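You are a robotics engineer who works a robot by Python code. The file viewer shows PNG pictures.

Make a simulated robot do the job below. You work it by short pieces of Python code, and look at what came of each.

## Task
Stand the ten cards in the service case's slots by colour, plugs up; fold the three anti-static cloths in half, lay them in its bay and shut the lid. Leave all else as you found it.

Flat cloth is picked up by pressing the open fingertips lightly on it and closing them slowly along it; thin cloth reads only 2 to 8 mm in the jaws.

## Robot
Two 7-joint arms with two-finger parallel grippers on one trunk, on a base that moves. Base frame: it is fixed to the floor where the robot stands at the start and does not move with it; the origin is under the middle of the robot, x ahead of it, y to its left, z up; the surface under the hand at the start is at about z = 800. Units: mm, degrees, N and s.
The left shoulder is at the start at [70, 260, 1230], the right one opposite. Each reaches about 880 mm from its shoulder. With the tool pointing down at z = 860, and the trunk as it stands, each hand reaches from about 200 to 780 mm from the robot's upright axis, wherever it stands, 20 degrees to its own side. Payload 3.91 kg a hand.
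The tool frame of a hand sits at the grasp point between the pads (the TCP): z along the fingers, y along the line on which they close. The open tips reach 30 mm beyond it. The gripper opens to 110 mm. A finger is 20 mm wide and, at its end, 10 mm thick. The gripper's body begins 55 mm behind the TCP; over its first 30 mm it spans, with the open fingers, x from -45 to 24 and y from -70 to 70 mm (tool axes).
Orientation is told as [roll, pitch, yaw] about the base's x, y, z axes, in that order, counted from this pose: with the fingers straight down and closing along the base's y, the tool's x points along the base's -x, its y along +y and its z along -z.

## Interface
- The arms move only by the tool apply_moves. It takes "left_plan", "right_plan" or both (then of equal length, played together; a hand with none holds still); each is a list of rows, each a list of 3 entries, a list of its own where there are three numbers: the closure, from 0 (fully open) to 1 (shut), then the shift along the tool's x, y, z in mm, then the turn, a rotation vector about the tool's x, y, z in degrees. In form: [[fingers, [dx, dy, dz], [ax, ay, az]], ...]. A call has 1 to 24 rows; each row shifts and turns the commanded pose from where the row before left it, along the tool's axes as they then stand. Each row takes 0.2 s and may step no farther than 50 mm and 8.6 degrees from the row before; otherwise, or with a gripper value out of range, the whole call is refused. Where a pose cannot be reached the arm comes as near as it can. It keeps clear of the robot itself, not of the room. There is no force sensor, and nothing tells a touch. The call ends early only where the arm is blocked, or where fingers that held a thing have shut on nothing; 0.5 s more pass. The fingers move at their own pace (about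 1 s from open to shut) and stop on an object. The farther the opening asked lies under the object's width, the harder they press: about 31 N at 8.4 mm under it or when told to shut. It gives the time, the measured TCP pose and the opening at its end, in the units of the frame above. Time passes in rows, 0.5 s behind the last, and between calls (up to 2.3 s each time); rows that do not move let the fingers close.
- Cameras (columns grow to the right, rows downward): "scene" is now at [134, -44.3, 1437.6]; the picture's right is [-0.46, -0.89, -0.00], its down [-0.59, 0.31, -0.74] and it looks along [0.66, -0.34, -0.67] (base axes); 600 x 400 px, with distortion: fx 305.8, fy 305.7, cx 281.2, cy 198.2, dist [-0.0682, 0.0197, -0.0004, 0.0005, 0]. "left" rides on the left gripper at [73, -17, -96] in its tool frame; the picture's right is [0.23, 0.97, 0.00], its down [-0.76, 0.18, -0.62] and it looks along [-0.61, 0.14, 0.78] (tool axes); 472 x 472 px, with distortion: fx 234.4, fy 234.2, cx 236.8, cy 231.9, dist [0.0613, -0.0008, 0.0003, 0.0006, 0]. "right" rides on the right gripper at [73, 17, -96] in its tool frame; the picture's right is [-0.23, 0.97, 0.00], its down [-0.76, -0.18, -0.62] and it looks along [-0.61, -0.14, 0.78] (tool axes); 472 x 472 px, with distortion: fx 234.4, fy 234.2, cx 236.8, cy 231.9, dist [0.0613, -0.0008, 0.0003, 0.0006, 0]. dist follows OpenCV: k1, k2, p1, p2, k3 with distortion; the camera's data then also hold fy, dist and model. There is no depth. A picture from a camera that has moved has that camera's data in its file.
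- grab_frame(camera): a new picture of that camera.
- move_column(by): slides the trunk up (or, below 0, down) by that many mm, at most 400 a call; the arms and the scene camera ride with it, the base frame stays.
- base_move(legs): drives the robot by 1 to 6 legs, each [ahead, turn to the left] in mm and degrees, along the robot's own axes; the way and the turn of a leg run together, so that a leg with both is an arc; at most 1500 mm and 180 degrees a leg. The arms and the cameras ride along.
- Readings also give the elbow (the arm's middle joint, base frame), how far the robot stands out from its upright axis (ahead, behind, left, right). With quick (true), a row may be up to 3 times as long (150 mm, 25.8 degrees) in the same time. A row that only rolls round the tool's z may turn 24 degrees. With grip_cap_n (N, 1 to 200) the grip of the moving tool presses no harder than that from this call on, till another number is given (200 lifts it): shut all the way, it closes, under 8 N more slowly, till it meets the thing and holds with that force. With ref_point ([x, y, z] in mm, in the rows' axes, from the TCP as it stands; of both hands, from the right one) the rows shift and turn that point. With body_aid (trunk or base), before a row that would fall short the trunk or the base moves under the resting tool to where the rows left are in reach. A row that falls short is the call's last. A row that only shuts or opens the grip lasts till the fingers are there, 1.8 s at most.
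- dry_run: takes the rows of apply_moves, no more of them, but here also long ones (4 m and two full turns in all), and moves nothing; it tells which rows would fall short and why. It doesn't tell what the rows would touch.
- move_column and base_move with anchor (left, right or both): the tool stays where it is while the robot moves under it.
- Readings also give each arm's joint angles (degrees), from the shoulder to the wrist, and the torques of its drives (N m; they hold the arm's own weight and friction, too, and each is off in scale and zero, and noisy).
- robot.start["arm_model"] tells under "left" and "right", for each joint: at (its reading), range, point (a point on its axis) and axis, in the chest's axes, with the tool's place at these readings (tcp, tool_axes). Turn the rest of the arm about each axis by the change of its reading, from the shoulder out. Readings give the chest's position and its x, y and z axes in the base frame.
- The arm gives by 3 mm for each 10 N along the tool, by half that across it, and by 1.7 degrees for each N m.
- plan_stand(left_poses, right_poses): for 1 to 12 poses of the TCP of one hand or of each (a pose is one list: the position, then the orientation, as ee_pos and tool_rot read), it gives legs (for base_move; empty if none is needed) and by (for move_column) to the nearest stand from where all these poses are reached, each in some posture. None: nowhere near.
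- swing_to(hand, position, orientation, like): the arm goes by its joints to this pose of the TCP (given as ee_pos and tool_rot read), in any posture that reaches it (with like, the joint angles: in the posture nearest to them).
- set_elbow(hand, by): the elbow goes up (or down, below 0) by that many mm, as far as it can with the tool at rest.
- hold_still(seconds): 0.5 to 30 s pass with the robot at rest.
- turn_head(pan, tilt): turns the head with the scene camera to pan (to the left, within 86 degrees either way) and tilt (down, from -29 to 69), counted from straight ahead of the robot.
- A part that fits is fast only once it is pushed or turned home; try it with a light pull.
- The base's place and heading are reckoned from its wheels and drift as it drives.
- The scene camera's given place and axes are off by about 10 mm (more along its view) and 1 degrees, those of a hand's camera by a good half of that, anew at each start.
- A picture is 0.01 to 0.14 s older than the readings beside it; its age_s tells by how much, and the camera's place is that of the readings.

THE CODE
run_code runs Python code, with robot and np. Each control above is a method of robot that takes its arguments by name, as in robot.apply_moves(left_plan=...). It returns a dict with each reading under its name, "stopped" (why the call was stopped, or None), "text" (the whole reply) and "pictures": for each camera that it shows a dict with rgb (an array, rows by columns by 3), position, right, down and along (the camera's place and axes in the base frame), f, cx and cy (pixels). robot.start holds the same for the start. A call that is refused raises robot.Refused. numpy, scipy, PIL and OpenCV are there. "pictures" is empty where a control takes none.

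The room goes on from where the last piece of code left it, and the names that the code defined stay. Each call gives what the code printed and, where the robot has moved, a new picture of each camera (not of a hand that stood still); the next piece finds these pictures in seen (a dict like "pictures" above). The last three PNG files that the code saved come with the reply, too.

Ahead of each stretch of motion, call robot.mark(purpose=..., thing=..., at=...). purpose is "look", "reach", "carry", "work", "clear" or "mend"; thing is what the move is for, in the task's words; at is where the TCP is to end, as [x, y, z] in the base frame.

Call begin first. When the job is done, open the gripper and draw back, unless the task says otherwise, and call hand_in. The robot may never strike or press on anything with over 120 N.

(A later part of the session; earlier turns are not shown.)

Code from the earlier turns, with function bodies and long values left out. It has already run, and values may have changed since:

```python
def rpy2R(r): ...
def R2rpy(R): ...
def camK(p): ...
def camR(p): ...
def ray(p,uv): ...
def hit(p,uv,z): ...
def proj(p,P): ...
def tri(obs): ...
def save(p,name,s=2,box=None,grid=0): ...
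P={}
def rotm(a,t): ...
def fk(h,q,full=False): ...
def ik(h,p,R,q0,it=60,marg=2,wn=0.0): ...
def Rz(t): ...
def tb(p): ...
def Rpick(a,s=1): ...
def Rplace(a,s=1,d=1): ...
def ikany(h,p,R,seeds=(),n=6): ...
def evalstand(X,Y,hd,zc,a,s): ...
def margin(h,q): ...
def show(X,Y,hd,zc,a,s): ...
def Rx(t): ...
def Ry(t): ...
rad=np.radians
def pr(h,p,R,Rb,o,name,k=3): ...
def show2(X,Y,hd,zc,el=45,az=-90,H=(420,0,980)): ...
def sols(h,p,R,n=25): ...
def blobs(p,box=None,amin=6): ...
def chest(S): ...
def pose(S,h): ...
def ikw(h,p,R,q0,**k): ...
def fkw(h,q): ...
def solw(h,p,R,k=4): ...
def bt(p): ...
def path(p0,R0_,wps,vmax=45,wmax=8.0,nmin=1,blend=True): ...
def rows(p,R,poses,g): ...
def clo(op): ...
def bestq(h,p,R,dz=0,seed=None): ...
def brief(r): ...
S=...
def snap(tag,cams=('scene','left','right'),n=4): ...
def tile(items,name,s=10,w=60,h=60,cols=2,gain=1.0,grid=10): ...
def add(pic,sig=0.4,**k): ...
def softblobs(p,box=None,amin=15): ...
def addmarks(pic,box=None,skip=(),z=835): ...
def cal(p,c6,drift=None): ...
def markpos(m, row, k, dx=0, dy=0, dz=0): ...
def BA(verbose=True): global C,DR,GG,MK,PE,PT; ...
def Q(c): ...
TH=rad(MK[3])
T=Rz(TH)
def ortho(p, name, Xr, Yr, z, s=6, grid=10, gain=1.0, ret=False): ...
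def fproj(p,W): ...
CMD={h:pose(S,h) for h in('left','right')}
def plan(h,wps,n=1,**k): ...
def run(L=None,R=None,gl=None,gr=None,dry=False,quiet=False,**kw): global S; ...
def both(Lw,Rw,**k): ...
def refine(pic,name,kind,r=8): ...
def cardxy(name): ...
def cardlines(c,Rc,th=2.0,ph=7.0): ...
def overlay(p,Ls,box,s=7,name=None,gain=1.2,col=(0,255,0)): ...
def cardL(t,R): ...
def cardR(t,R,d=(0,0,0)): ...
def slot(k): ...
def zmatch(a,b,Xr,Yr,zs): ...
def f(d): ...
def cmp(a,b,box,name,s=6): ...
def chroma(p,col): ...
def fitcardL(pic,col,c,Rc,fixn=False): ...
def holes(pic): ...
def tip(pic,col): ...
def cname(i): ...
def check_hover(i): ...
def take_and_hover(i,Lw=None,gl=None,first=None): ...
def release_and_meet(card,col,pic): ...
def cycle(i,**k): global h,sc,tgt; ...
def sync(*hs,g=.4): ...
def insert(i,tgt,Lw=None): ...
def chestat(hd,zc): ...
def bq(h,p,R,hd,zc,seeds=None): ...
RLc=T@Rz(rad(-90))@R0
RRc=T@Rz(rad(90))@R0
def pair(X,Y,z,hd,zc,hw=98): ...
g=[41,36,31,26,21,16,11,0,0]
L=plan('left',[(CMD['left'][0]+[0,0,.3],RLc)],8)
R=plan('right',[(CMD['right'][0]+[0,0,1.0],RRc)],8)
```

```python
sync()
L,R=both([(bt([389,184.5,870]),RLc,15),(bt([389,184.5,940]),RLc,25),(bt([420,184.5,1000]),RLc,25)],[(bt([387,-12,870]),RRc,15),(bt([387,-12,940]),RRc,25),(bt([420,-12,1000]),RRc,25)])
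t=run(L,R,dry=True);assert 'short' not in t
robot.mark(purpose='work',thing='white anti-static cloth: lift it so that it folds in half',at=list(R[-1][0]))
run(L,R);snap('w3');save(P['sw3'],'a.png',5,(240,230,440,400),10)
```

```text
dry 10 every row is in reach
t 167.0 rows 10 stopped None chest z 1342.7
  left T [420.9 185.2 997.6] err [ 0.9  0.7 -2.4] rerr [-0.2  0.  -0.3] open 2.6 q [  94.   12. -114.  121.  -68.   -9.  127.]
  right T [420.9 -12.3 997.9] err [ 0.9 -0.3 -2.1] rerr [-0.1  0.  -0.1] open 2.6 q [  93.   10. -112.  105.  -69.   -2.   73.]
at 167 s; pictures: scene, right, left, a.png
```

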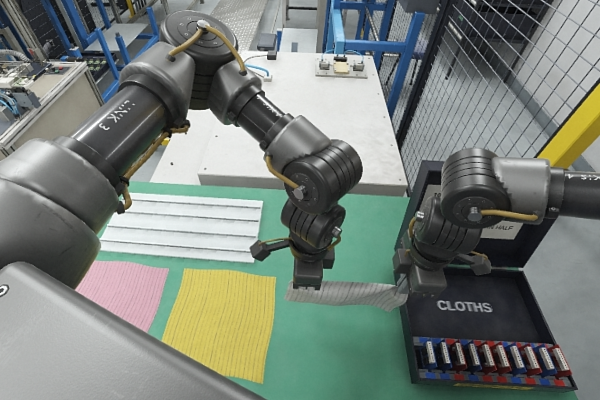

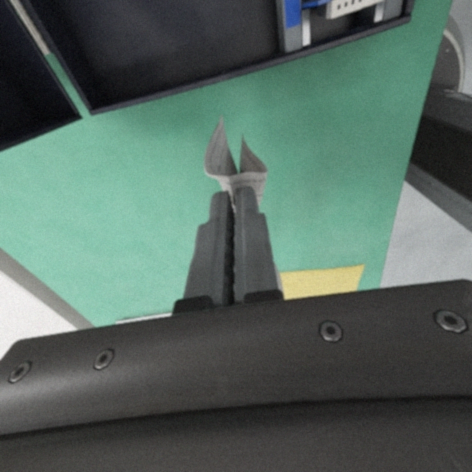

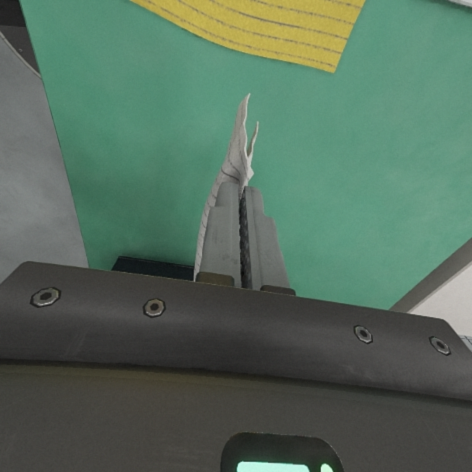

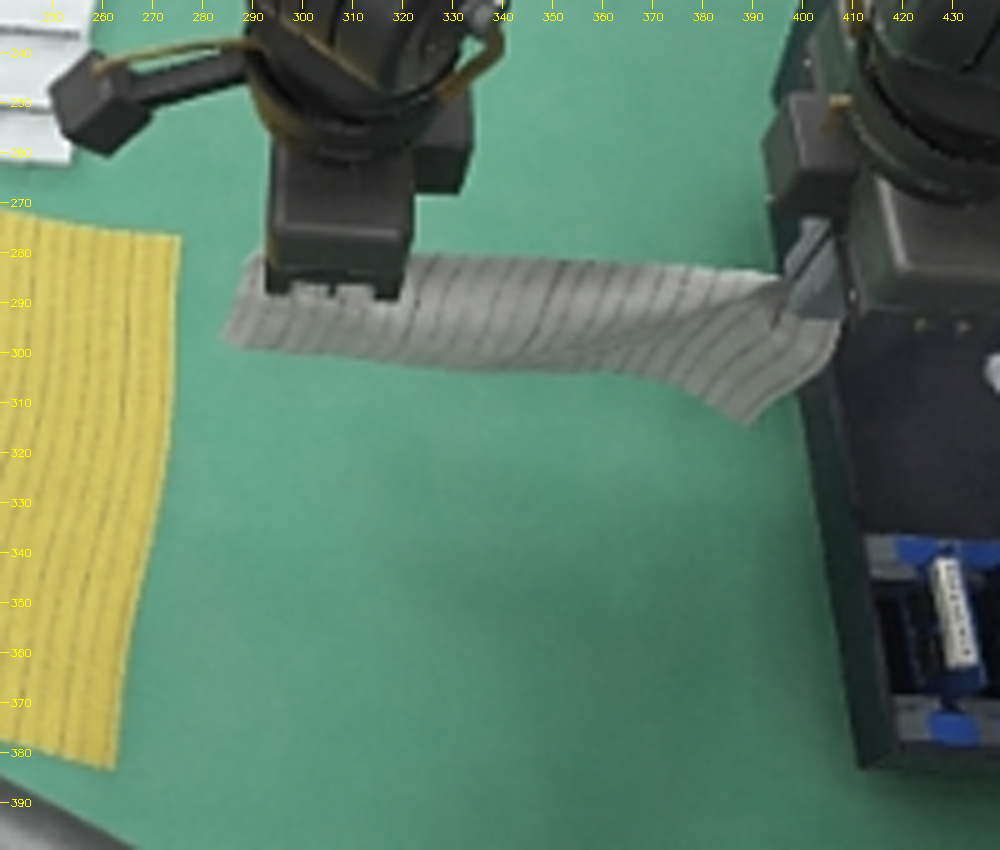

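```python
X,e=tri([(Q('lw3'),(248.5,93)),(Q('sw3'),(283.6,297.5))]);print('near-left',tb(X),e)
X,e=tri([(Q('rw3'),(242,133)),(Q('sw3'),(389,314.3))]);print('near-right',tb(X),e)
for z in(850,860,870,880):print(z,tb(hit(Q('lw3'),[(258,121)],z)),tb(hit(Q('rw3'),[(221,116)],z)))
tile([(P['lw3'],(240,145)),(P['rw3'],(235,160))],'a.png',s=5,w=110,h=130,gain=1.3)
def chestat(hd,zc,xy=None):
    o=np.array(S['chest position'])[:2] if xy is None else bt([*xy,0])[:2]
    return np.r_[o,zc],T@Rz(rad(hd))
def bq(h,p,R,hd,zc,xy=None,seeds=None):
    o,Rb=chestat(hd,zc,xy);best=(np.zeros(7),-999)
    for q0 in seeds or [[70,30,j3,85,-55,-10,80] for j3 in(-75,-100,-125)]:
        q,e=ik(h,Rb.T@(p-o),Rb.T@R,np.array(q0,float),50,1,wn=6)
        m=margin(h,q) if e<0.5 else -e
        if m>best[1]:best=(q,m)
    return best
def pair(X,Y,z,hd,zc,xy=None,hw=98,yaw=0):
    Z=Rz(rad(yaw));c=np.array([X,Y,z])
    a=bq('left',bt(c+Z@[0,hw,0]),Z@RLc,hd,zc,xy);b=bq('right',bt(c-Z@[0,hw,0]),Z@RRc,hd,zc,xy);return a,b
for hd,fw in((-36,55),(-40,55),(-44,55),(-44,70),(-50,80)):
    xy=np.array([18.4,226.5])+fw*np.array([np.cos(rad(hd)),np.sin(rad(hd))])
    for zc in(1340,1290):
        out=[]
        for n,c in(('backHi',(515,-226,1000)),('backMid',(520,-226,950)),('backLo',(515,-226,850)),('frontLo',(400,-226,850)),('frontHi',(390,-226,1000))):
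            a,b=pair(*c,hd,zc,xy);out.append(f'{n} {int(a[1])}/{int(b[1])}')
        print(hd,xy.round(),zc,' | '.join(out))
```

```text
near-left [422.6 225.5 873.4] [array([0.1, 0.6]), array([-0.2,  0.1])]
near-right [411.6 -17.5 848.7] [array([ 2., -2.]), array([-0.6, -1.1])]
850 [[439. 203. 850.]] [[429.4 -35.1 850. ]]
860 [[437.5 205.2 860. ]] [[428.3 -37.2 860. ]]
870 [[436.1 207.4 870. ]] [[427.2 -39.2 870. ]]
880 [[434.6 209.6 880. ]] [[426.1 -41.3 880. ]]
-36 [ 63. 194.] 1340 backHi 12/17 | backMid 13/16 | backLo 13/-14 | frontLo 10/26 | frontHi 11/18
-36 [ 63. 194.] 1290 backHi 11/15 | backMid 12/17 | backLo 14/5 | frontLo 11/23 | frontHi 11/15
-40 [ 61. 191.] 1340 backHi 12/8 | backMid 13/-7 | backLo 17/-99 | frontLo 14/26 | frontHi 11/18
-40 [ 61. 191.] 1290 backHi 11/13 | backMid 12/3 | backLo 15/-16 | frontLo 12/23 | frontHi 12/16
-44 [ 58. 188.] 1340 backHi 12/-16 | backMid 13/-36 | backLo 18/-121 | frontLo 14/25 | frontHi 12/18
-44 [ 58. 188.] 1290 backHi 12/-5 | backMid 12/-29 | backLo 15/-48 | frontLo 13/22 | frontHi 12/16
-44 [ 69. 178.] 1340 backHi 13/2 | backMid 14/-12 | backLo 17/-55 | frontLo 14/25 | frontHi 12/18
-44 [ 69. 178.] 1290 backHi 12/7 | backMid 13/-2 | backLo 15/-26 | frontLo 12/22 | frontHi 12/16
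-50 [ 70. 165.] 1340 backHi 13/-13 | backMid 14/-22 | backLo 18/-39 | frontLo 14/17 | frontHi 12/17
-50 [ 70. 165.] 1290 backHi 12/-9 | backMid 13/-16 | backLo 15/-28 | frontLo 13/20 | frontHi 13/16
at 167 s; pictures: t.png, a.png
```

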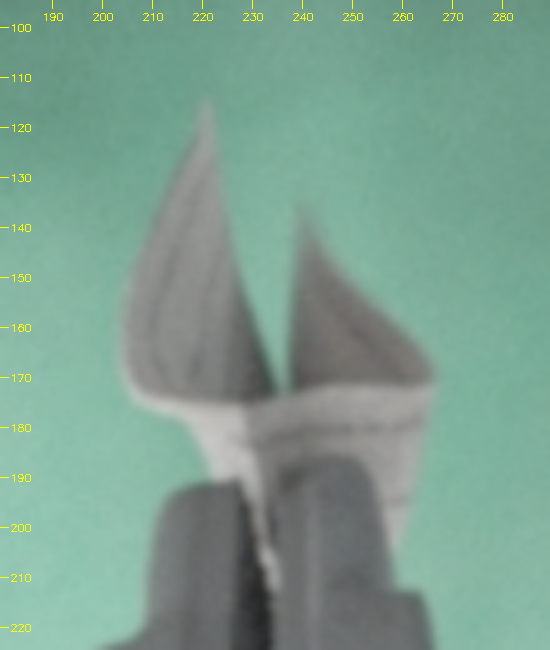

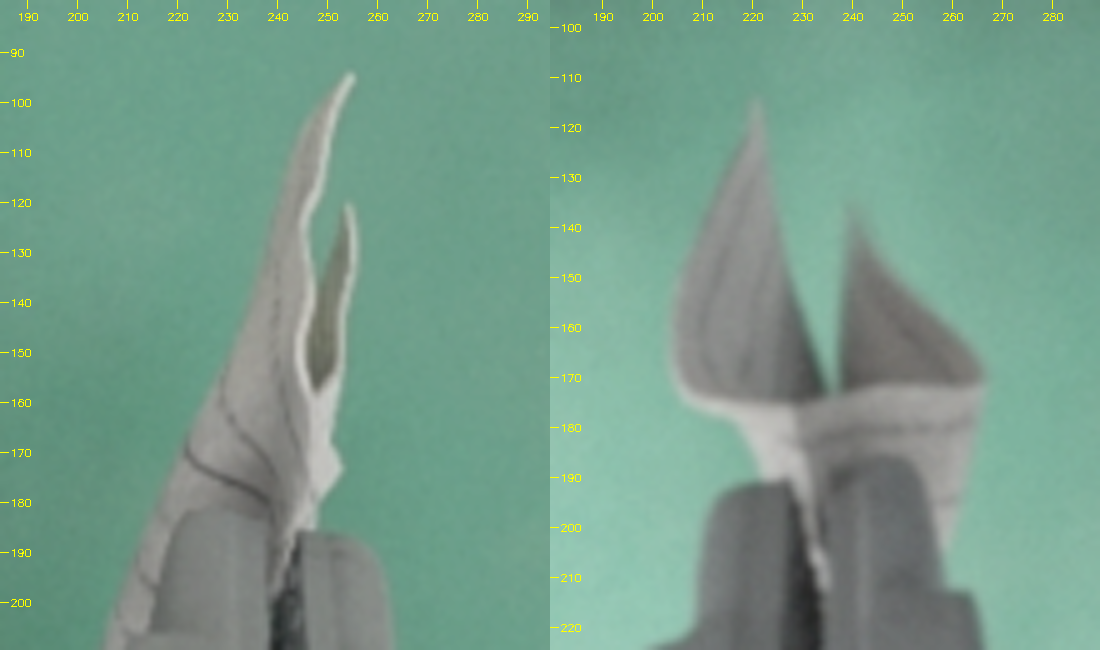

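```python
robot.mark(purpose='carry',thing='folded white cloth, to the bay',at=list(bt([396,-130,998])))
S=robot.base_move(legs=[[55,-14.5]]);brief(S);print(S['robot x, y, heading'],tb([*S['robot x, y, heading'][:2],0]),S['robot x, y, heading'][2]-np.degrees(TH))
sync(g=1);snap('w4')
def caselines():
    Ls=[]
    V=[bt(v) for v in((278,-61,842),(546,-61,842),(546,-391,842),(278,-391,842))];Ls+=[(V[i],V[(i+1)%4]) for i in range(4)]
    V=[bt(v) for v in((445,-157,807.5),(471,-157,807.5),(471,-294,807.5),(445,-294,807.5))];Ls+=[(V[i],V[(i+1)%4]) for i in range(4)]
    return Ls
overlay(Q('sw4'),caselines(),(200,130,600,400),3,'a.png');
```

```text
t 169.3 stopped None chest [94.5, 190.1, 1342.7]
left T [444.7  63.  997.7] rot [0.0, -0.2, -112.6] open 2.6 q [  94.   12. -114.  121.  -68.   -9.  127.]
right T [ 396.1 -128.4  997.9] rot [0.0, 0.1, 67.6] open 2.6 q [  93.   10. -112.  105.  -69.   -2.   73.]
[93.7, 191.8, -43.2] [ 66. 203.   0.] -35.17236738967844
at 170 s; pictures: scene, right, left, a.png
```

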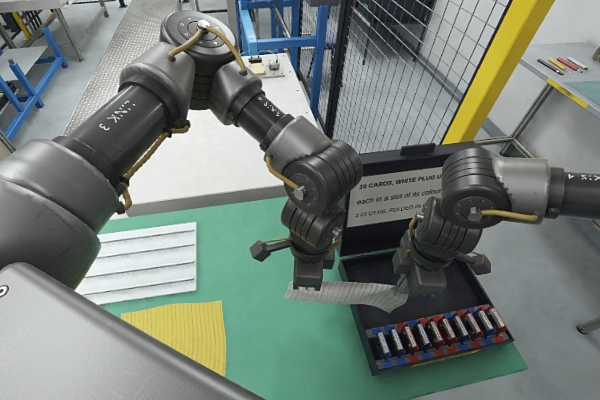

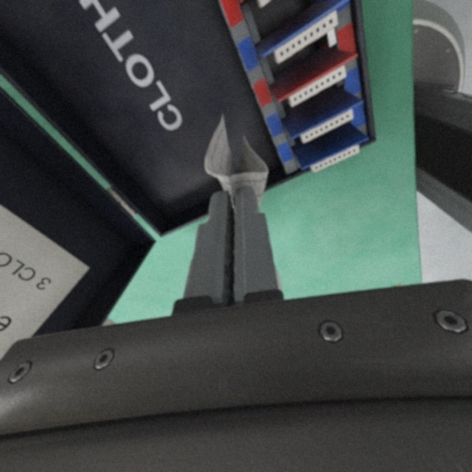

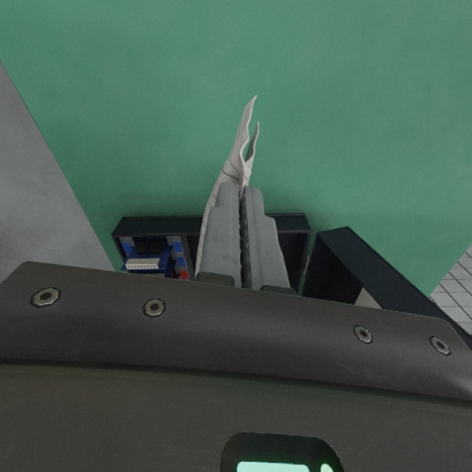

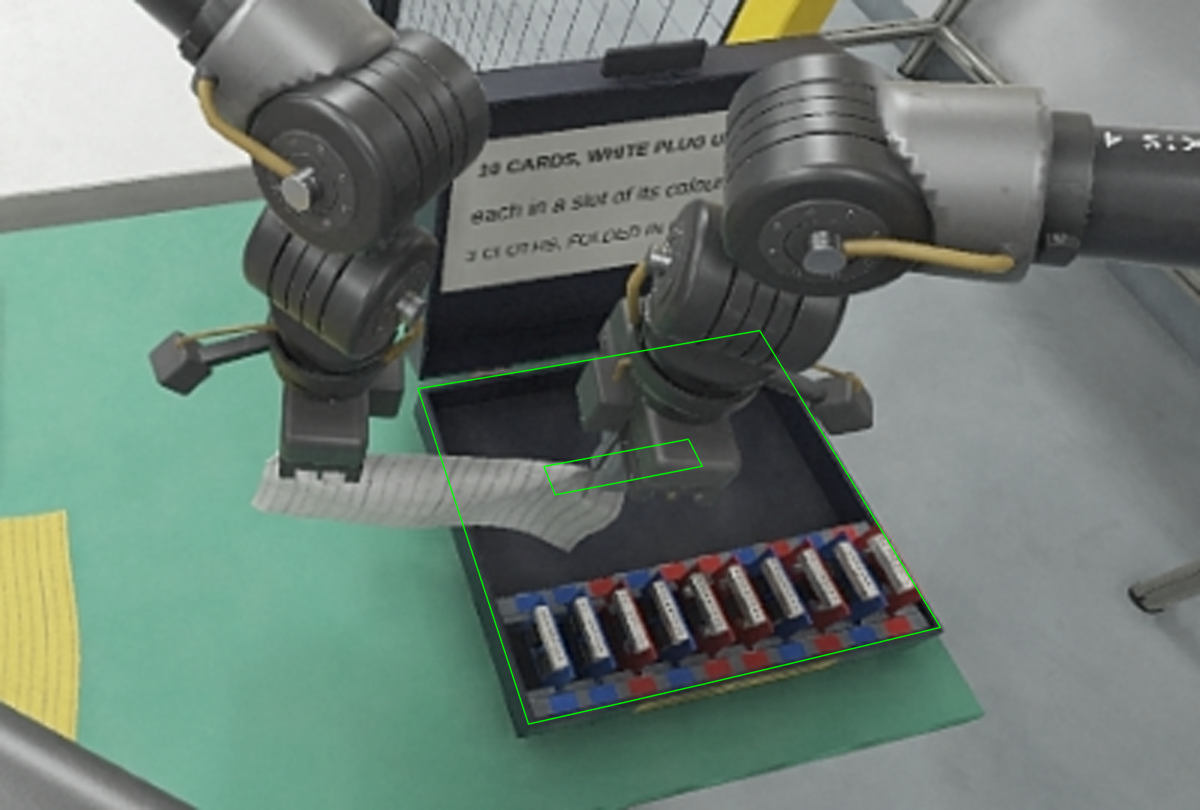

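```python
def pairnow():
    pl,pr_=tb(CMD['left'][0]),tb(CMD['right'][0]);d=pl-pr_
    return (pl+pr_)/2,np.degrees(np.arctan2(-d[0],d[1])),np.linalg.norm(d[:2])/2
def pairplan(wps,vmax=40,wmax=6,hw=None):
    """wps: (centre in T, yaw[, speed]); both hands move as one body"""
    c,y,h0=pairnow();hw=hw or h0
    ps=path(c,Rz(rad(y)),[(np.array(w[0],float),Rz(rad(w[1])),*w[2:]) for w in wps],vmax,wmax)
    L=[];R=[]
    for i,(p,Z) in enumerate(ps):
        h=h0+(hw-h0)*min(1,(i+1)/4)
        L.append((bt(p+Z@[0,h,0]),T@Z@T.T@RLc));R.append((bt(p-Z@[0,h,0]),T@Z@T.T@RRc))
    return L,R
print(pairnow())
L,R=pairplan([((470,-130,1000),-4),((524,-226,990),0,30)])
t=run(L,R,dry=True);assert 'short' not in t
robot.mark(purpose='carry',thing='folded white cloth, to the bay',at=list(R[-1][0]))
run(L,R);snap('w5');sync()
L,R=pairplan([((519,-226,957),0,14),((470,-226,909),0,18),((430,-226,871),0,18),((396,-226,848),0,16)])
t=run(L,R,dry=True)
```

```text
(array([420.4, -32.7, 997.8]), np.float64(-14.226272684393958), np.float64(98.75586058558751))
dry 8 every row is in reach
t 172.0 rows 8 stopped None chest z 1342.9
  left T [ 524.4 -128.   989.7] err [ 0.4 -0.8 -0.3] rerr [ 0.2 -0.  -0.4] open 2.6 q [  91.   -8. -116.   63.  -67.   13.  109.]
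  right T [ 524.2 -324.5  989.8] err [ 0.2  0.3 -0.2] rerr [ 0.   0.  -0.3] open 2.6 q [  90.    0. -128.   39.  -64.   28.   11.]
dry 13 every row is in reach
at 172 s; pictures: scene, right, left
```

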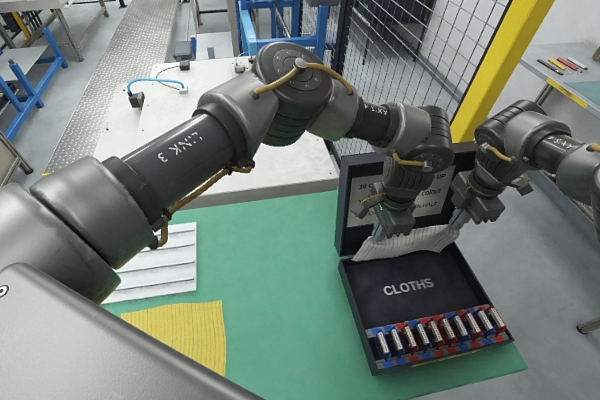

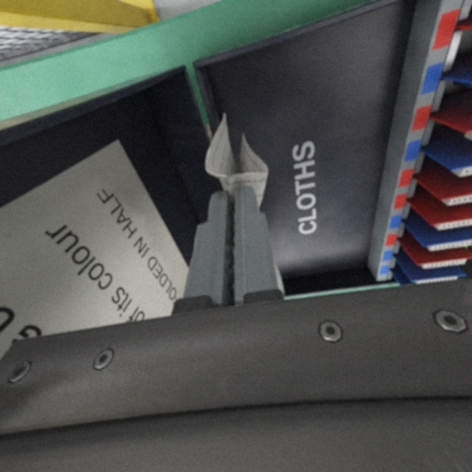

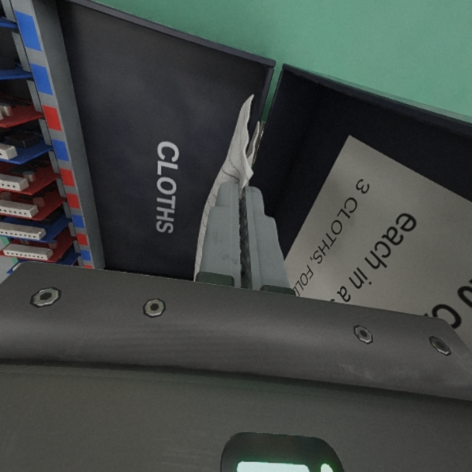

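```python
L,R=pairplan([((517,-226,975),0,12),((512,-226,955),0,14),((466,-226,909),0,18),((427,-226,871),0,18),((394,-226,847),0,16)])
t=run(L,R,dry=True);assert 'short' not in t
robot.mark(purpose='carry',thing='folded white cloth: lay it in the bay',at=list(R[-1][0]))
run(L,R);snap('w6');save(P['sw6'],'a.png',5,(320,230,520,390),10)
```

```text
dry 14 every row is in reach
t 175.8 rows 14 stopped None chest z 1343.0
  left T [ 392.7 -128.5  847.5] err [-1.3 -0.8  0.5] rerr [ 0.1 -0.1  0.1] open 2.6 q [  72.  -18. -117.   58.  -64.   -4.  114.]
  right T [ 394.  -324.9  846.7] err [ 0.  -0.6 -0.3] rerr [ 0.  -0.1  0.1] open 3.0 q [  78.   20. -122.   68.  -53.    2.   17.]
at 176 s; pictures: scene, right, left, a.png
```

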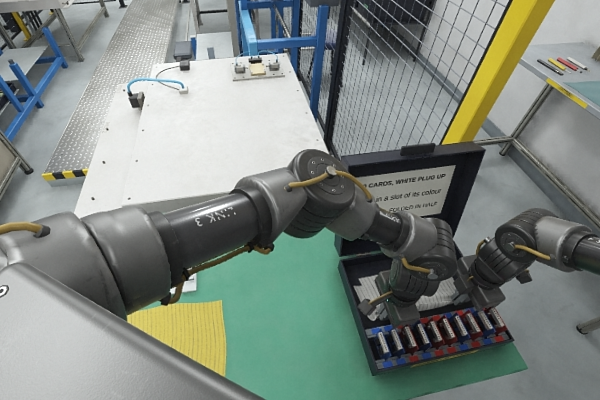

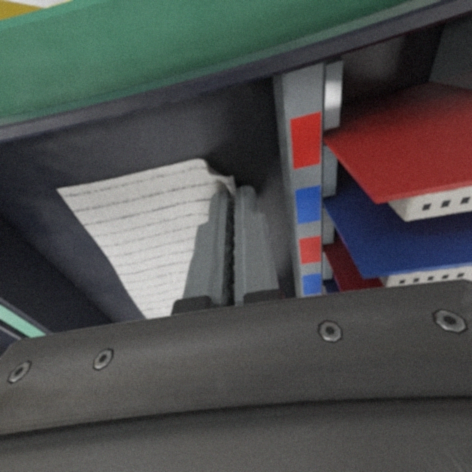

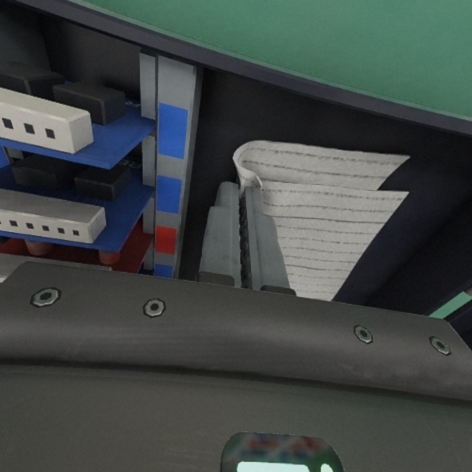

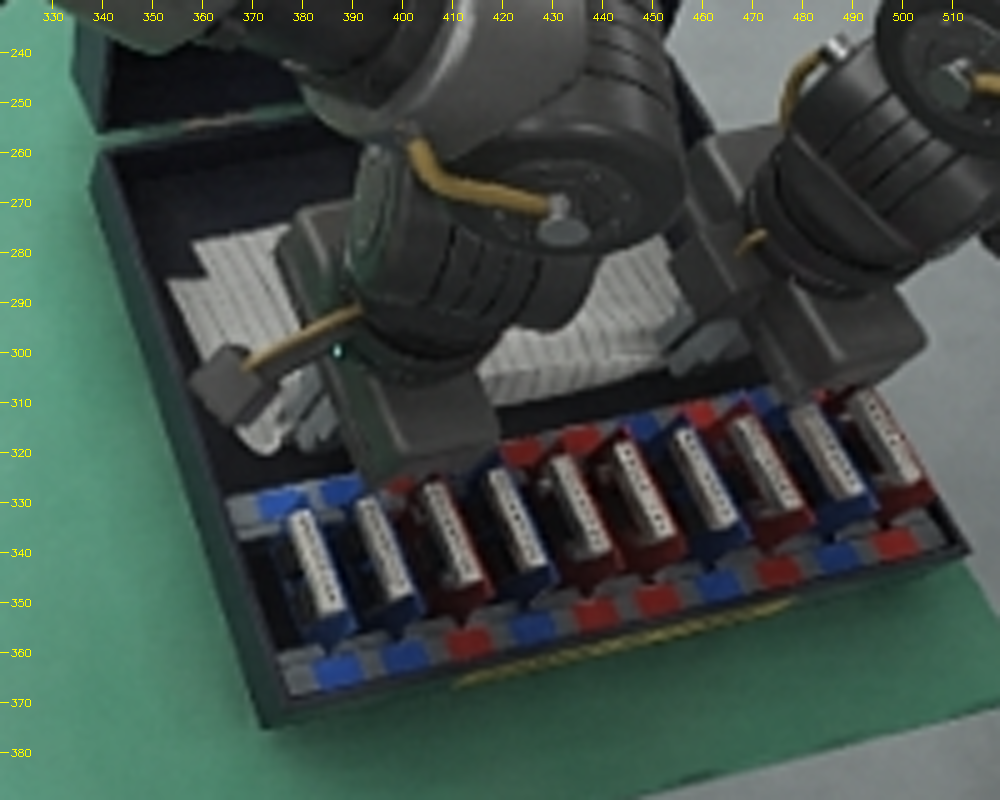

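```python
print(tb(hit(Q('lw6'),[(410,156),(408,192)],809)),tb(hit(Q('rw6'),[(57,188)],810)))
robot.mark(purpose='clear',thing='folded white cloth',at=list(CMD['right'][0]))
run(None,None,[22],[22],quiet=True);sync()
L,R=pairplan([((397,-226,885),0,20),((410,-215,935),-3,30),((420,-160,960),-12)])
t=run(L,R,dry=True);assert 'short' not in t
g=[22]*4+[46]
run(L,R,g,g);snap('w7')
ortho(Q('rw7'),'a.png',(350,560),(-400,-50),810,3.5,20,1.2);ortho(Q('sw7'),'b.png',(350,560),(-400,-50),810,3.5,20,1.2);
```

```text
[[ 483.   -86.   809. ]
 [ 497.5 -106.   809. ]] [[ 493. -353.  810.]]
dry 7 every row is in reach
t 178.6 rows 7 stopped None chest z 1342.4
  left T [440.2 -63.7 960.2] err [-0.3 -0.4  0.2] rerr [-0.3 -0.1  0.4] open 45.5 q [  86.   -2. -109.   90.  -71.   -4.  116.]
  right T [ 399.4 -257.4  960.8] err [-0.1 -0.7  0.8] rerr [-0.1  0.1  0.1] open 45.9 q [  89.   21. -114.   90.  -66.   -1.   46.]
at 179 s; pictures: scene, right, left, a.png, b.png
```

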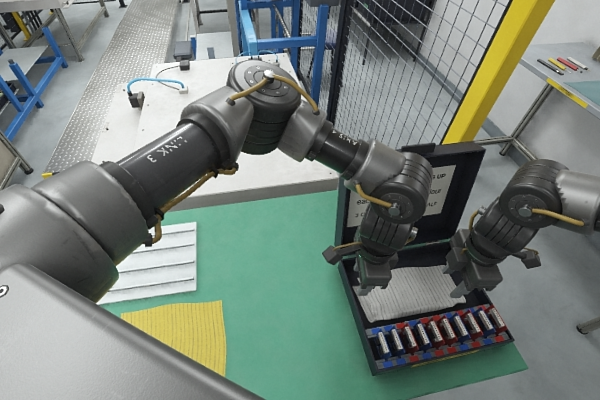

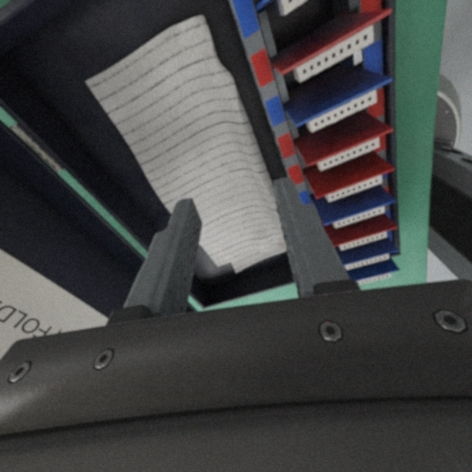

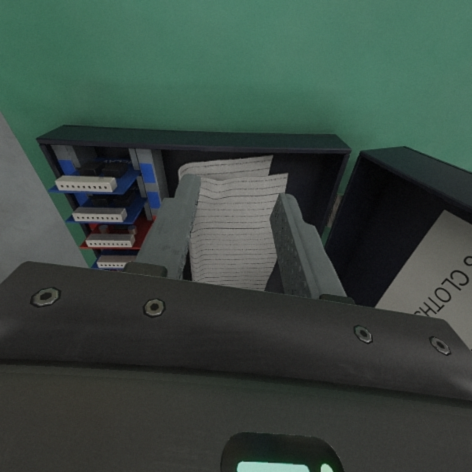

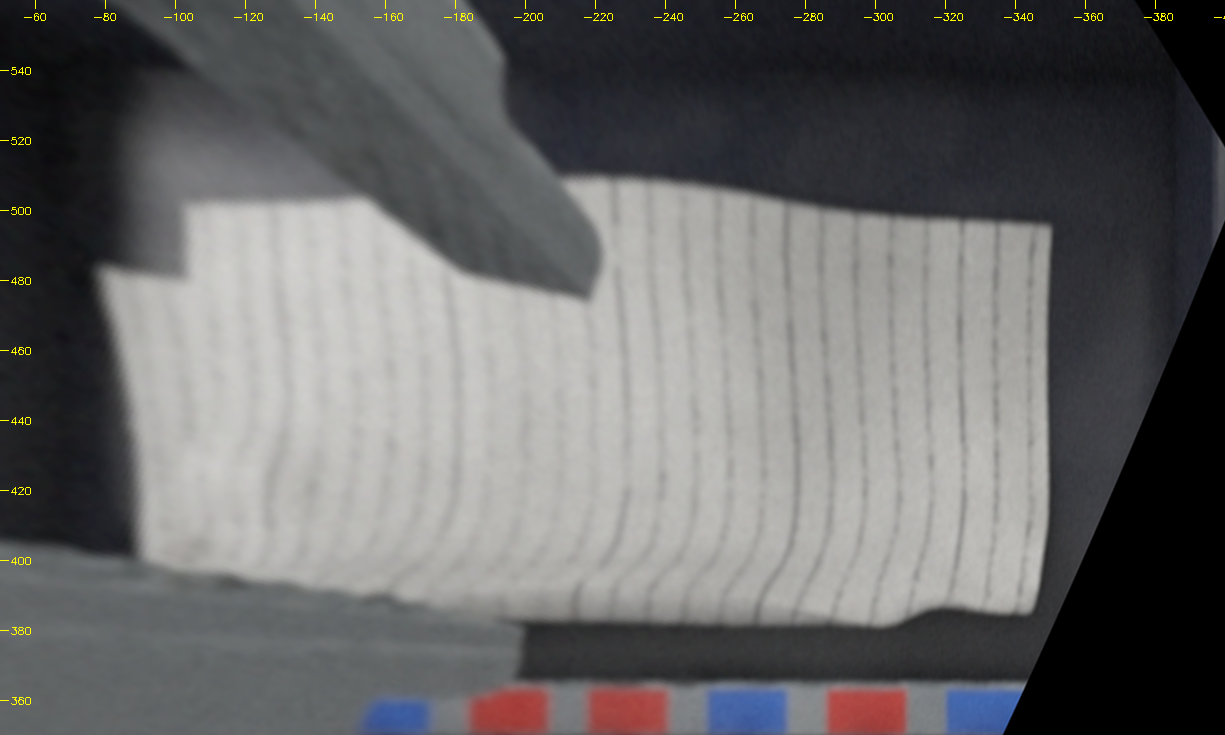

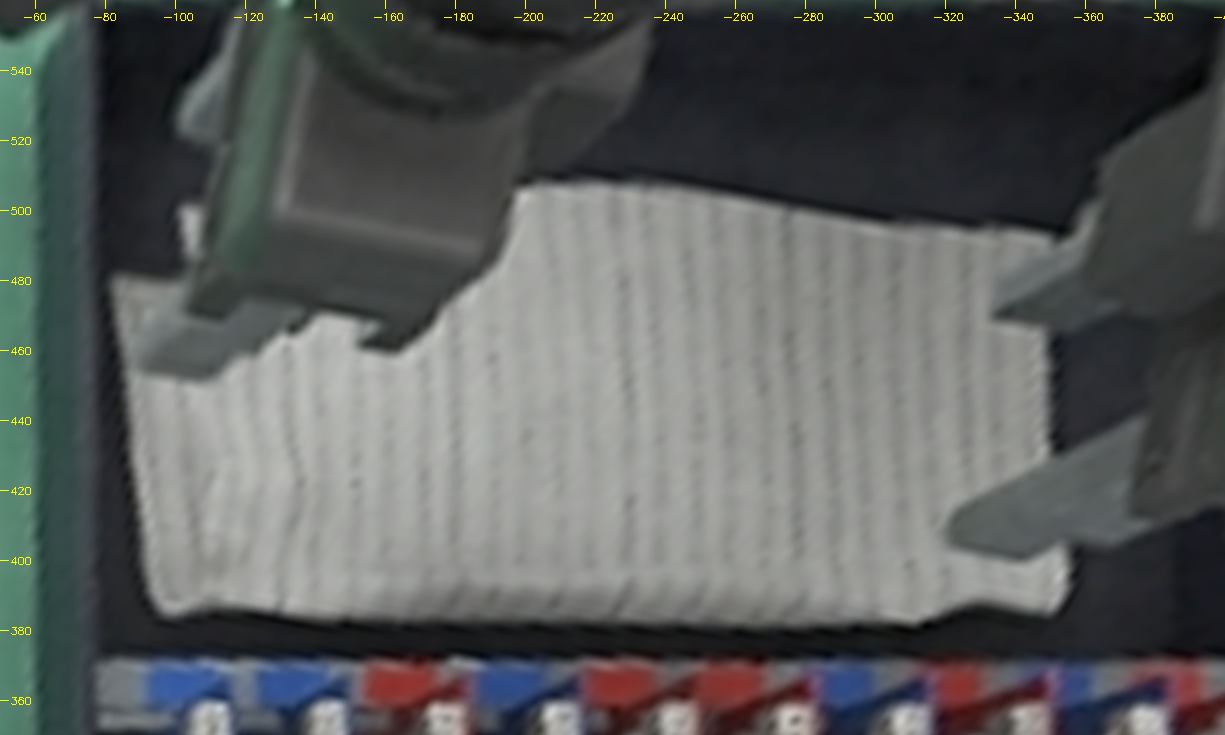

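```python
tile([(P['lw7'],(250,175)),(P['rw7'],(230,262)),(P['lw6'],(390,175)),(P['rw7'],(100,85))],'a.png',s=7,w=90,h=70,gain=1.4)
for n,o in dict(bottom=[('lw6',(410,156)),('lw7',(272.5,155)),('sw6',(352.7,285))],top=[('lw6',(408,191.5)),('lw7',(288,173)),('sw6',(357.5,277.7))]).items():
    X,e=tri([(Q(a),b) for a,b in o]);print(n,tb(X),e)
xy=(66,203)
for hd in(0,8,16,24):
    print('Y',hd,[[int(v[1]) for v in pair(X,376,z,hd,1342,xy)] for X,z in((388,831),(388,900),(410,990))])
for hd in(30,36,42,48,55):
    print('P',hd,[[int(v[1]) for v in pair(X,666,z,hd,1342,xy)] for X,z in((388,831),(388,900),(388,990))],'along X',[[int(v[1]) for v in pair(X,666,z,hd,1342,xy,yaw=90)] for X,z in((388,831),(388,990))])
```

```text
bottom [481.5 -84.3 810.7] [array([ 1.5, -2.3]), array([1. , 1.7]), array([0. , 0.6])]
top [ 502.6 -106.7  803. ] [array([ 1. , -1.6]), array([0.5, 0.7]), array([0.2, 0.2])]
Y 0 [[24, 9], [15, 7], [6, 7]]
Y 8 [[22, 13], [17, 12], [14, 14]]
Y 16 [[22, 13], [17, 12], [16, 14]]
Y 24 [[21, 14], [18, 13], [16, 14]]
P 30 [[30, -34], [24, -19], [18, -11]] along X [[22, -100], [12, -84]]
P 36 [[29, 1], [24, 3], [18, 5]] along X [[21, -68], [13, -49]]
P 42 [[27, 10], [23, 11], [18, 11]] along X [[20, -39], [13, -15]]
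P 48 [[13, 15], [23, 12], [18, 11]] along X [[19, -17], [14, 6]]
P 55 [[-53, 16], [3, 13], [13, 12]] along X [[19, 6], [13, 17]]
at 179 s; pictures: t.png, a.png
```

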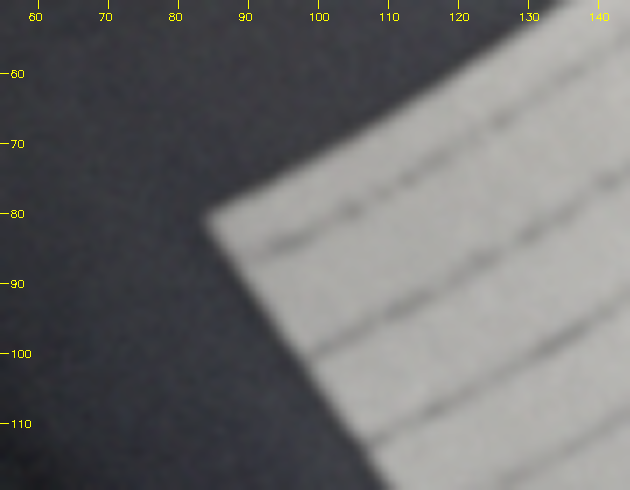

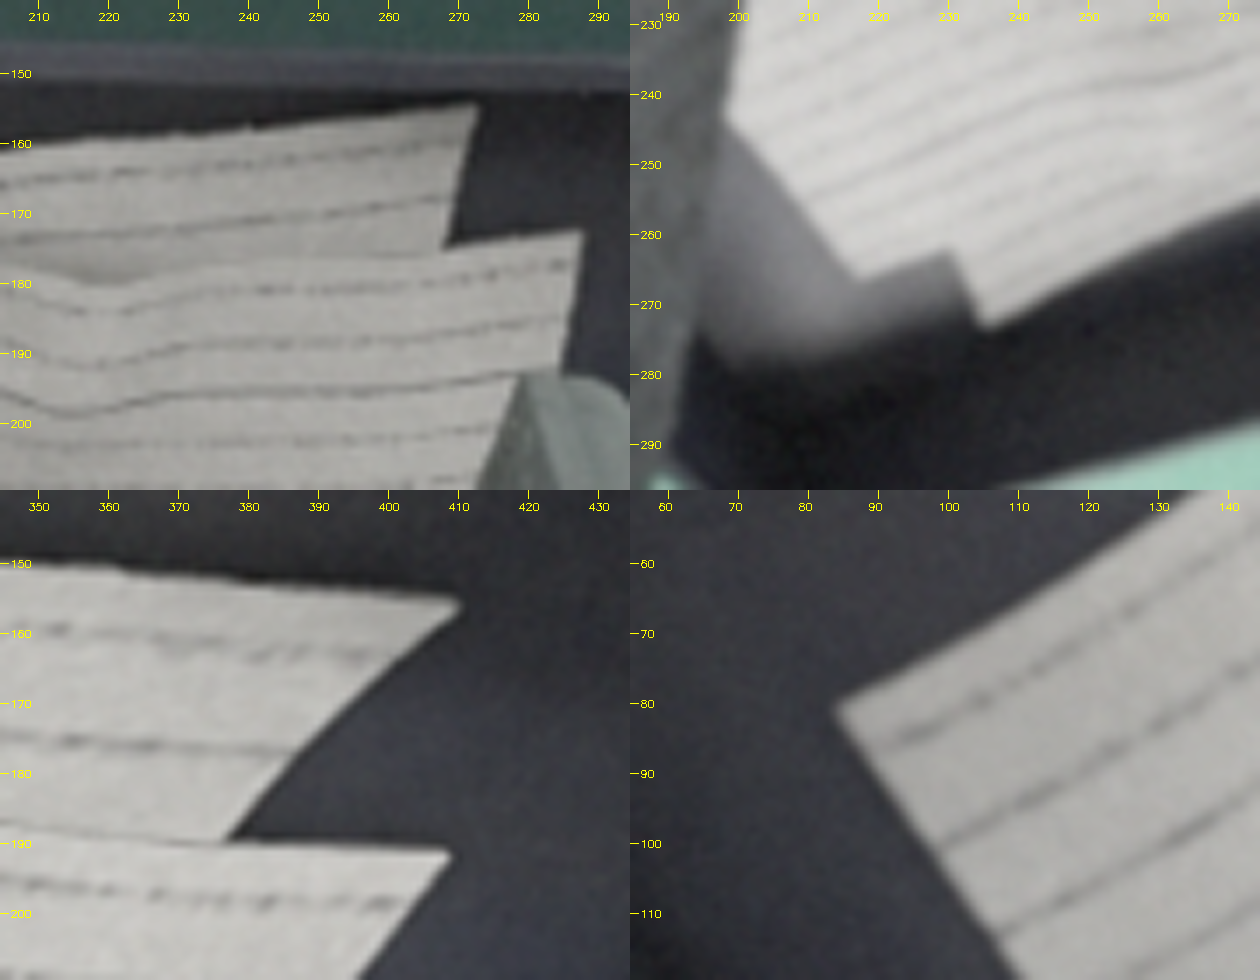

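```python
def axis(): return tb([*S['robot x, y, heading'][:2],0])[:2],S['robot x, y, heading'][2]-np.degrees(TH)
def preturn(c,yaw,dh):
    a,_=axis();v=Rz(rad(-dh))@np.r_[np.array(c[:2])-a,0];return np.r_[a+v[:2],c[2]],yaw-dh
sync()
dh=8-axis()[1];c,y=preturn((390,376,915),0,dh);print(dh,c,y)
L,R=pairplan([((425,-40,955),-24),(c,y)],45,7)
t=run(L,R,dry=True);assert 'short' not in t
robot.mark(purpose='reach',thing='yellow anti-static cloth',at=list(bt([390,278,915])))
run(L,R,38,38)
S=robot.base_move(legs=[[0,float(dh)]]);brief(S);print(axis());sync(g=1);snap('y0')
ortho(Q('ly0'),'a.png',(240,540),(390,550),802,3.5,20);ortho(Q('ry0'),'b.png',(240,540),(210,370),802,3.5,20);
```

```text
43.17236738967844 [420.6 107.5 915. ] -43.17236738967844
dry 8 every row is in reach
t 181.0 rows 8 stopped None chest z 1342.6
  left T [488.7 180.  914.2] err [ 0.4  0.3 -0.8] rerr [-0.   0.1 -0.1] open 37.4 q [  82.   31. -121.  124.  -64.  -24.   81.]
  right T [353.2  35.9 915.3] err [0.3 0.5 0.3] rerr [0.2 0.1 0.1] open 37.7 q [  80.  -10. -116.  105.  -69.  -15.  123.]
t 183.8 stopped None chest [94.6, 190.2, 1342.6]
left T [383.2 481.7 914.7] rot [-0.1, -0.1, -96.8] open 37.4 q [  82.   31. -121.  124.  -64.  -24.   81.]
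right T [386.6 283.9 915.4] rot [0.2, -0.1, 83.3] open 37.7 q [  80.  -10. -116.  105.  -69.  -15.  123.]
(array([ 66.6, 202.8]), np.float64(9.327632610321562))
at 184 s; pictures: scene, right, left, a.png, b.png
```

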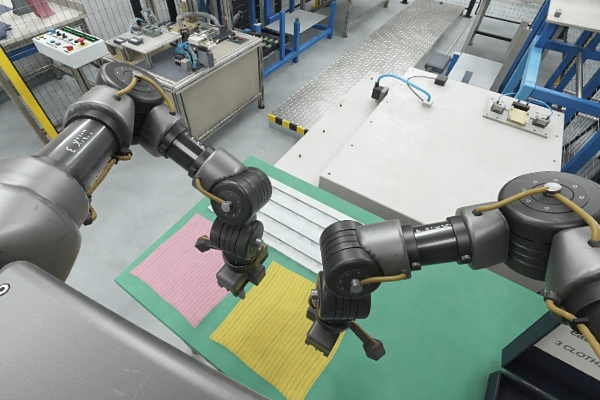

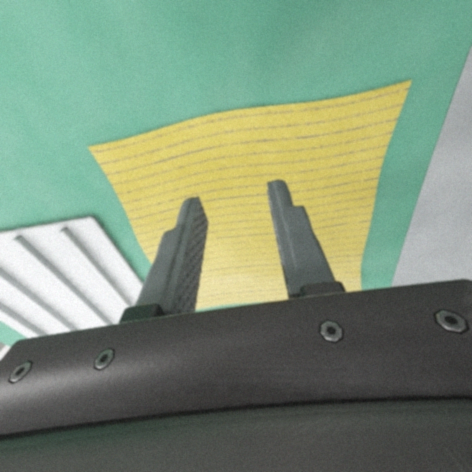

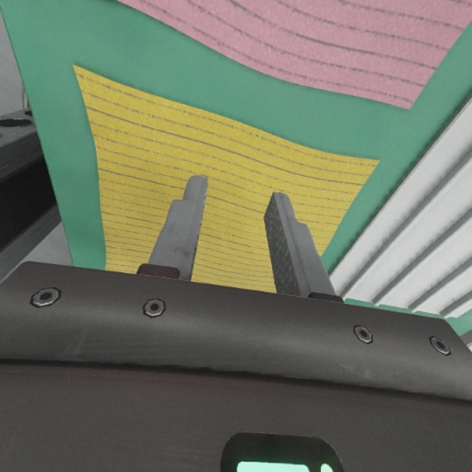

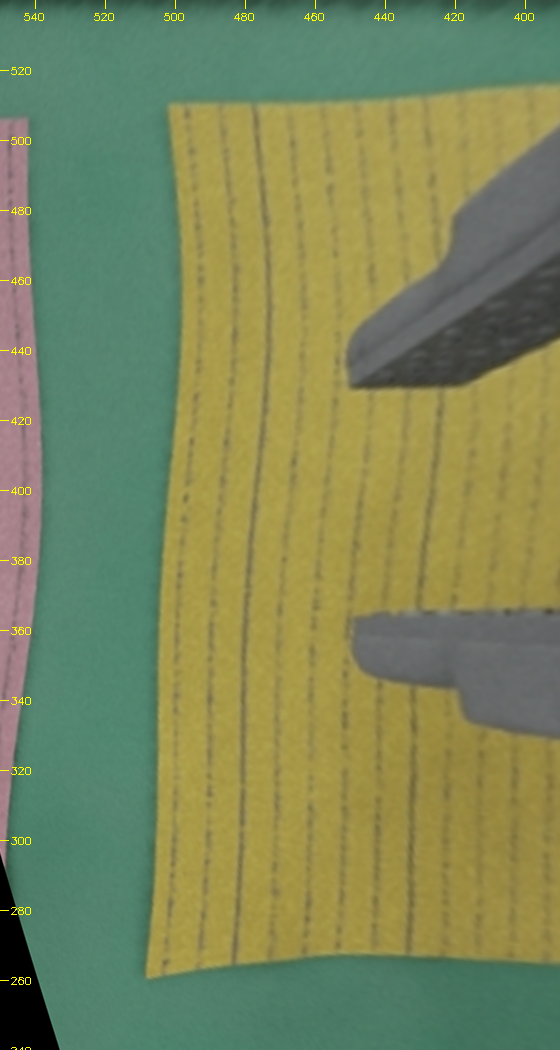

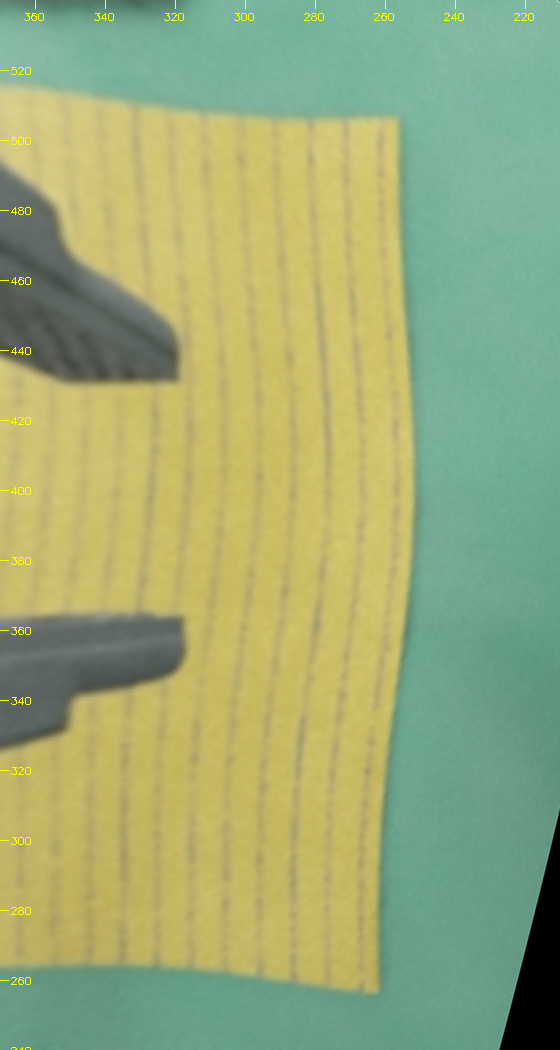

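```python
print(tb(hit(Q('lw2'),[(54,72),(417,199)],802)),tb(hit(Q('rw2'),[(47,193),(464,138)],802)))
ortho(Q('lw2'),'a.png',(260,520),(130,250),802,4,20,1.2);ortho(Q('rw2'),'b.png',(260,520),(-60,60),802,4,20,1.2);ortho(Q('sw2'),'c.png',(250,530),(-60,240),802,3.5,20);
```

```text
[[301.1 225.5 802. ]
 [492.8 206.  802. ]] [[484.9 -39.8 802. ]
 [272.8 -20.4 802. ]]
at 184 s; pictures: a.png, b.png, c.png
```

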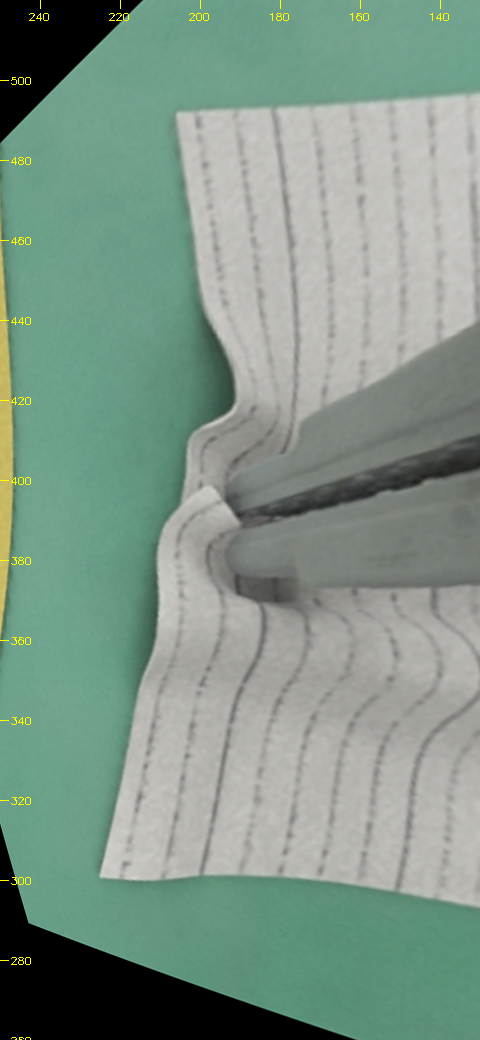

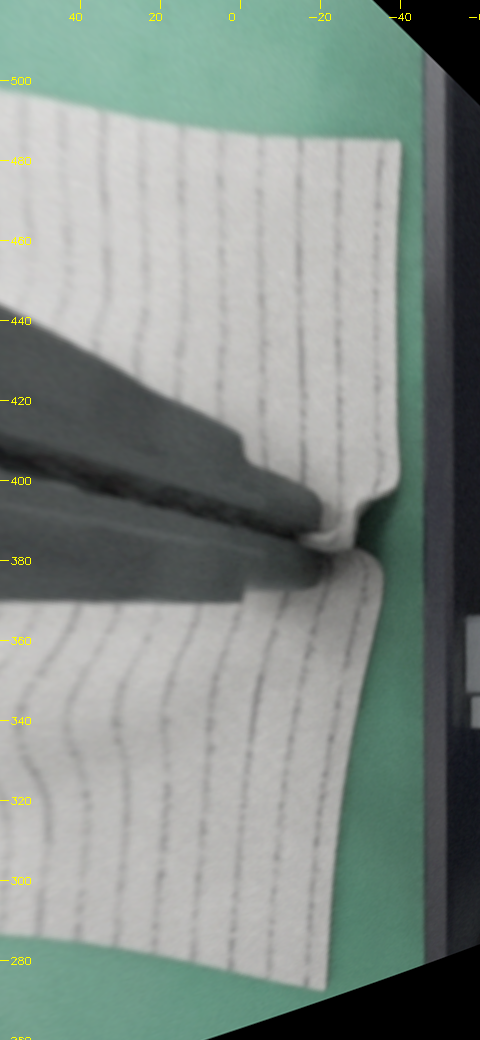

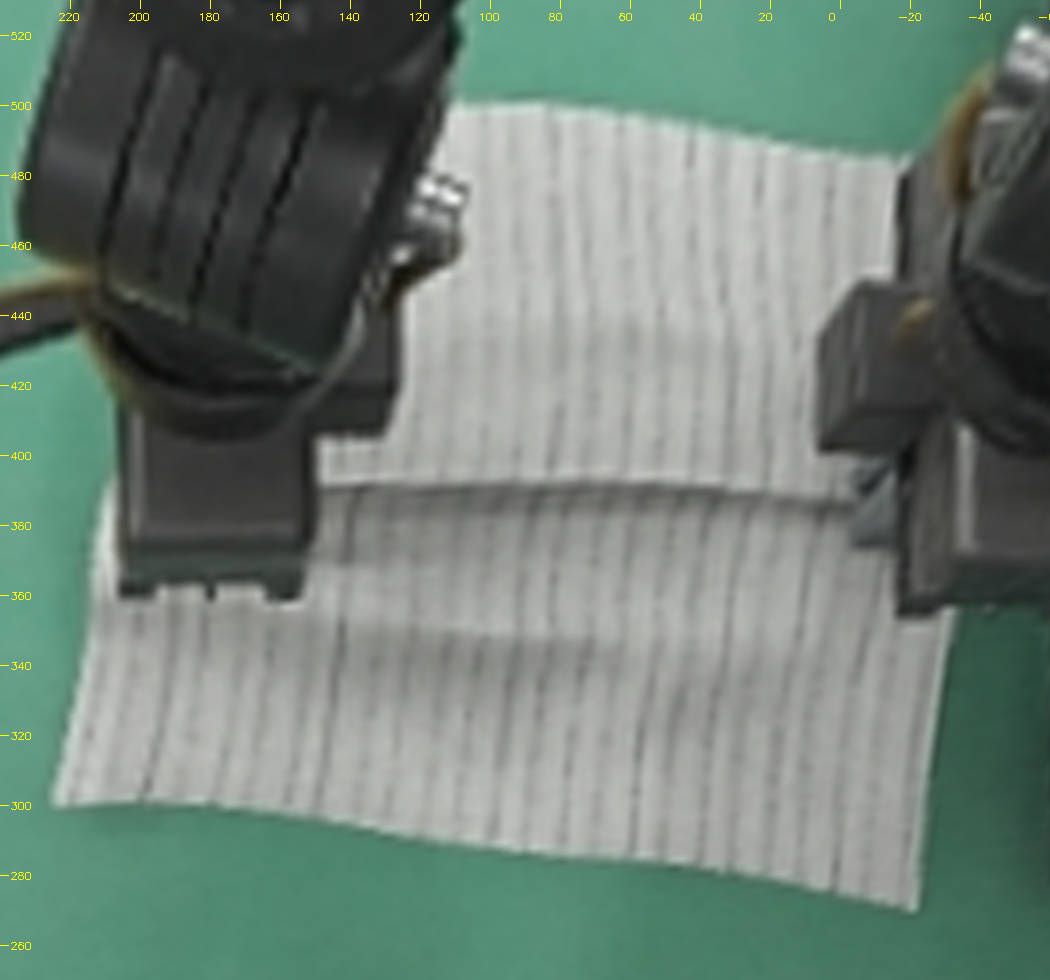

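```python
def pinch(name,l,r,zl=830.2,zr=830.6,op=38,Z=np.eye(3)):
    RL_,RR_=T@Z@T.T@RLc,T@Z@T.T@RRc
    L,R=both([(bt([*l,843]),RL_,30),(bt([*l,zl]),RL_,7)],[(bt([*r,843]),RR_,30),(bt([*r,zr]),RR_,7)])
    t=run(L,R,dry=True);assert 'short' not in t
    robot.mark(purpose='reach',thing=name,at=list(R[-1][0]))
    run(L,R,op,op)
    dl,dr=[S[h+'_ee_pos'][2]-CMD[h][0][2] for h in('left','right')];print('give',dl,dr)
    L=plan('left',[(CMD['left'][0]+[0,0,np.clip(dl-1.7,-2,2)],RL_)],1);R=plan('right',[(CMD['right'][0]+[0,0,np.clip(dr-1.7,-2,2)],RR_)],1)
    robot.mark(purpose='work',thing=name+': pinch its middle line',at=list(R[-1][0]))
    g=[op]+list(np.arange(op-5,10,-5))+[0]
    run(L,R,g,g)
pinch('yellow anti-static cloth',(389,476.5),(383,277))
snap('y1')
ortho(Q('ly1'),'a.png',(250,530),(420,540),802,3.5,20,1.2);ortho(Q('ry1'),'b.png',(250,530),(220,340),802,3.5,20,1.2);
```

```text
dry 6 every row is in reach
t 185.3 rows 6 stopped None chest z 1342.9
  left T [389.1 476.4 831.5] err [ 0.1 -0.1  1.3] rerr [ 0.3 -0.1  0. ] open 37.4 q [  71.   29. -122.  110.  -56.  -29.   68.]
  right T [383.4 275.9 832.6] err [ 0.4 -1.1  2. ] rerr [-0.   0.2  0.1] open 37.7 q [  71.  -10. -122.   94.  -63.  -21.  114.]
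give 1.2999999999999545 2.0
t 188.1 rows 7 stopped None chest z 1342.3
  left T [389.9 476.  831.6] err [ 0.9 -0.5  1.8] rerr [ 0.1 -0.  -0.1] open 2.2 q [  72.   29. -122.  110.  -56.  -28.   68.]
  right T [383.2 276.7 832.5] err [ 0.2 -0.3  1.6] rerr [0. 0. 0.] open 2.2 q [  70.  -10. -122.   94.  -63.  -21.  114.]
at 188 s; pictures: scene, right, left, a.png, b.png
```

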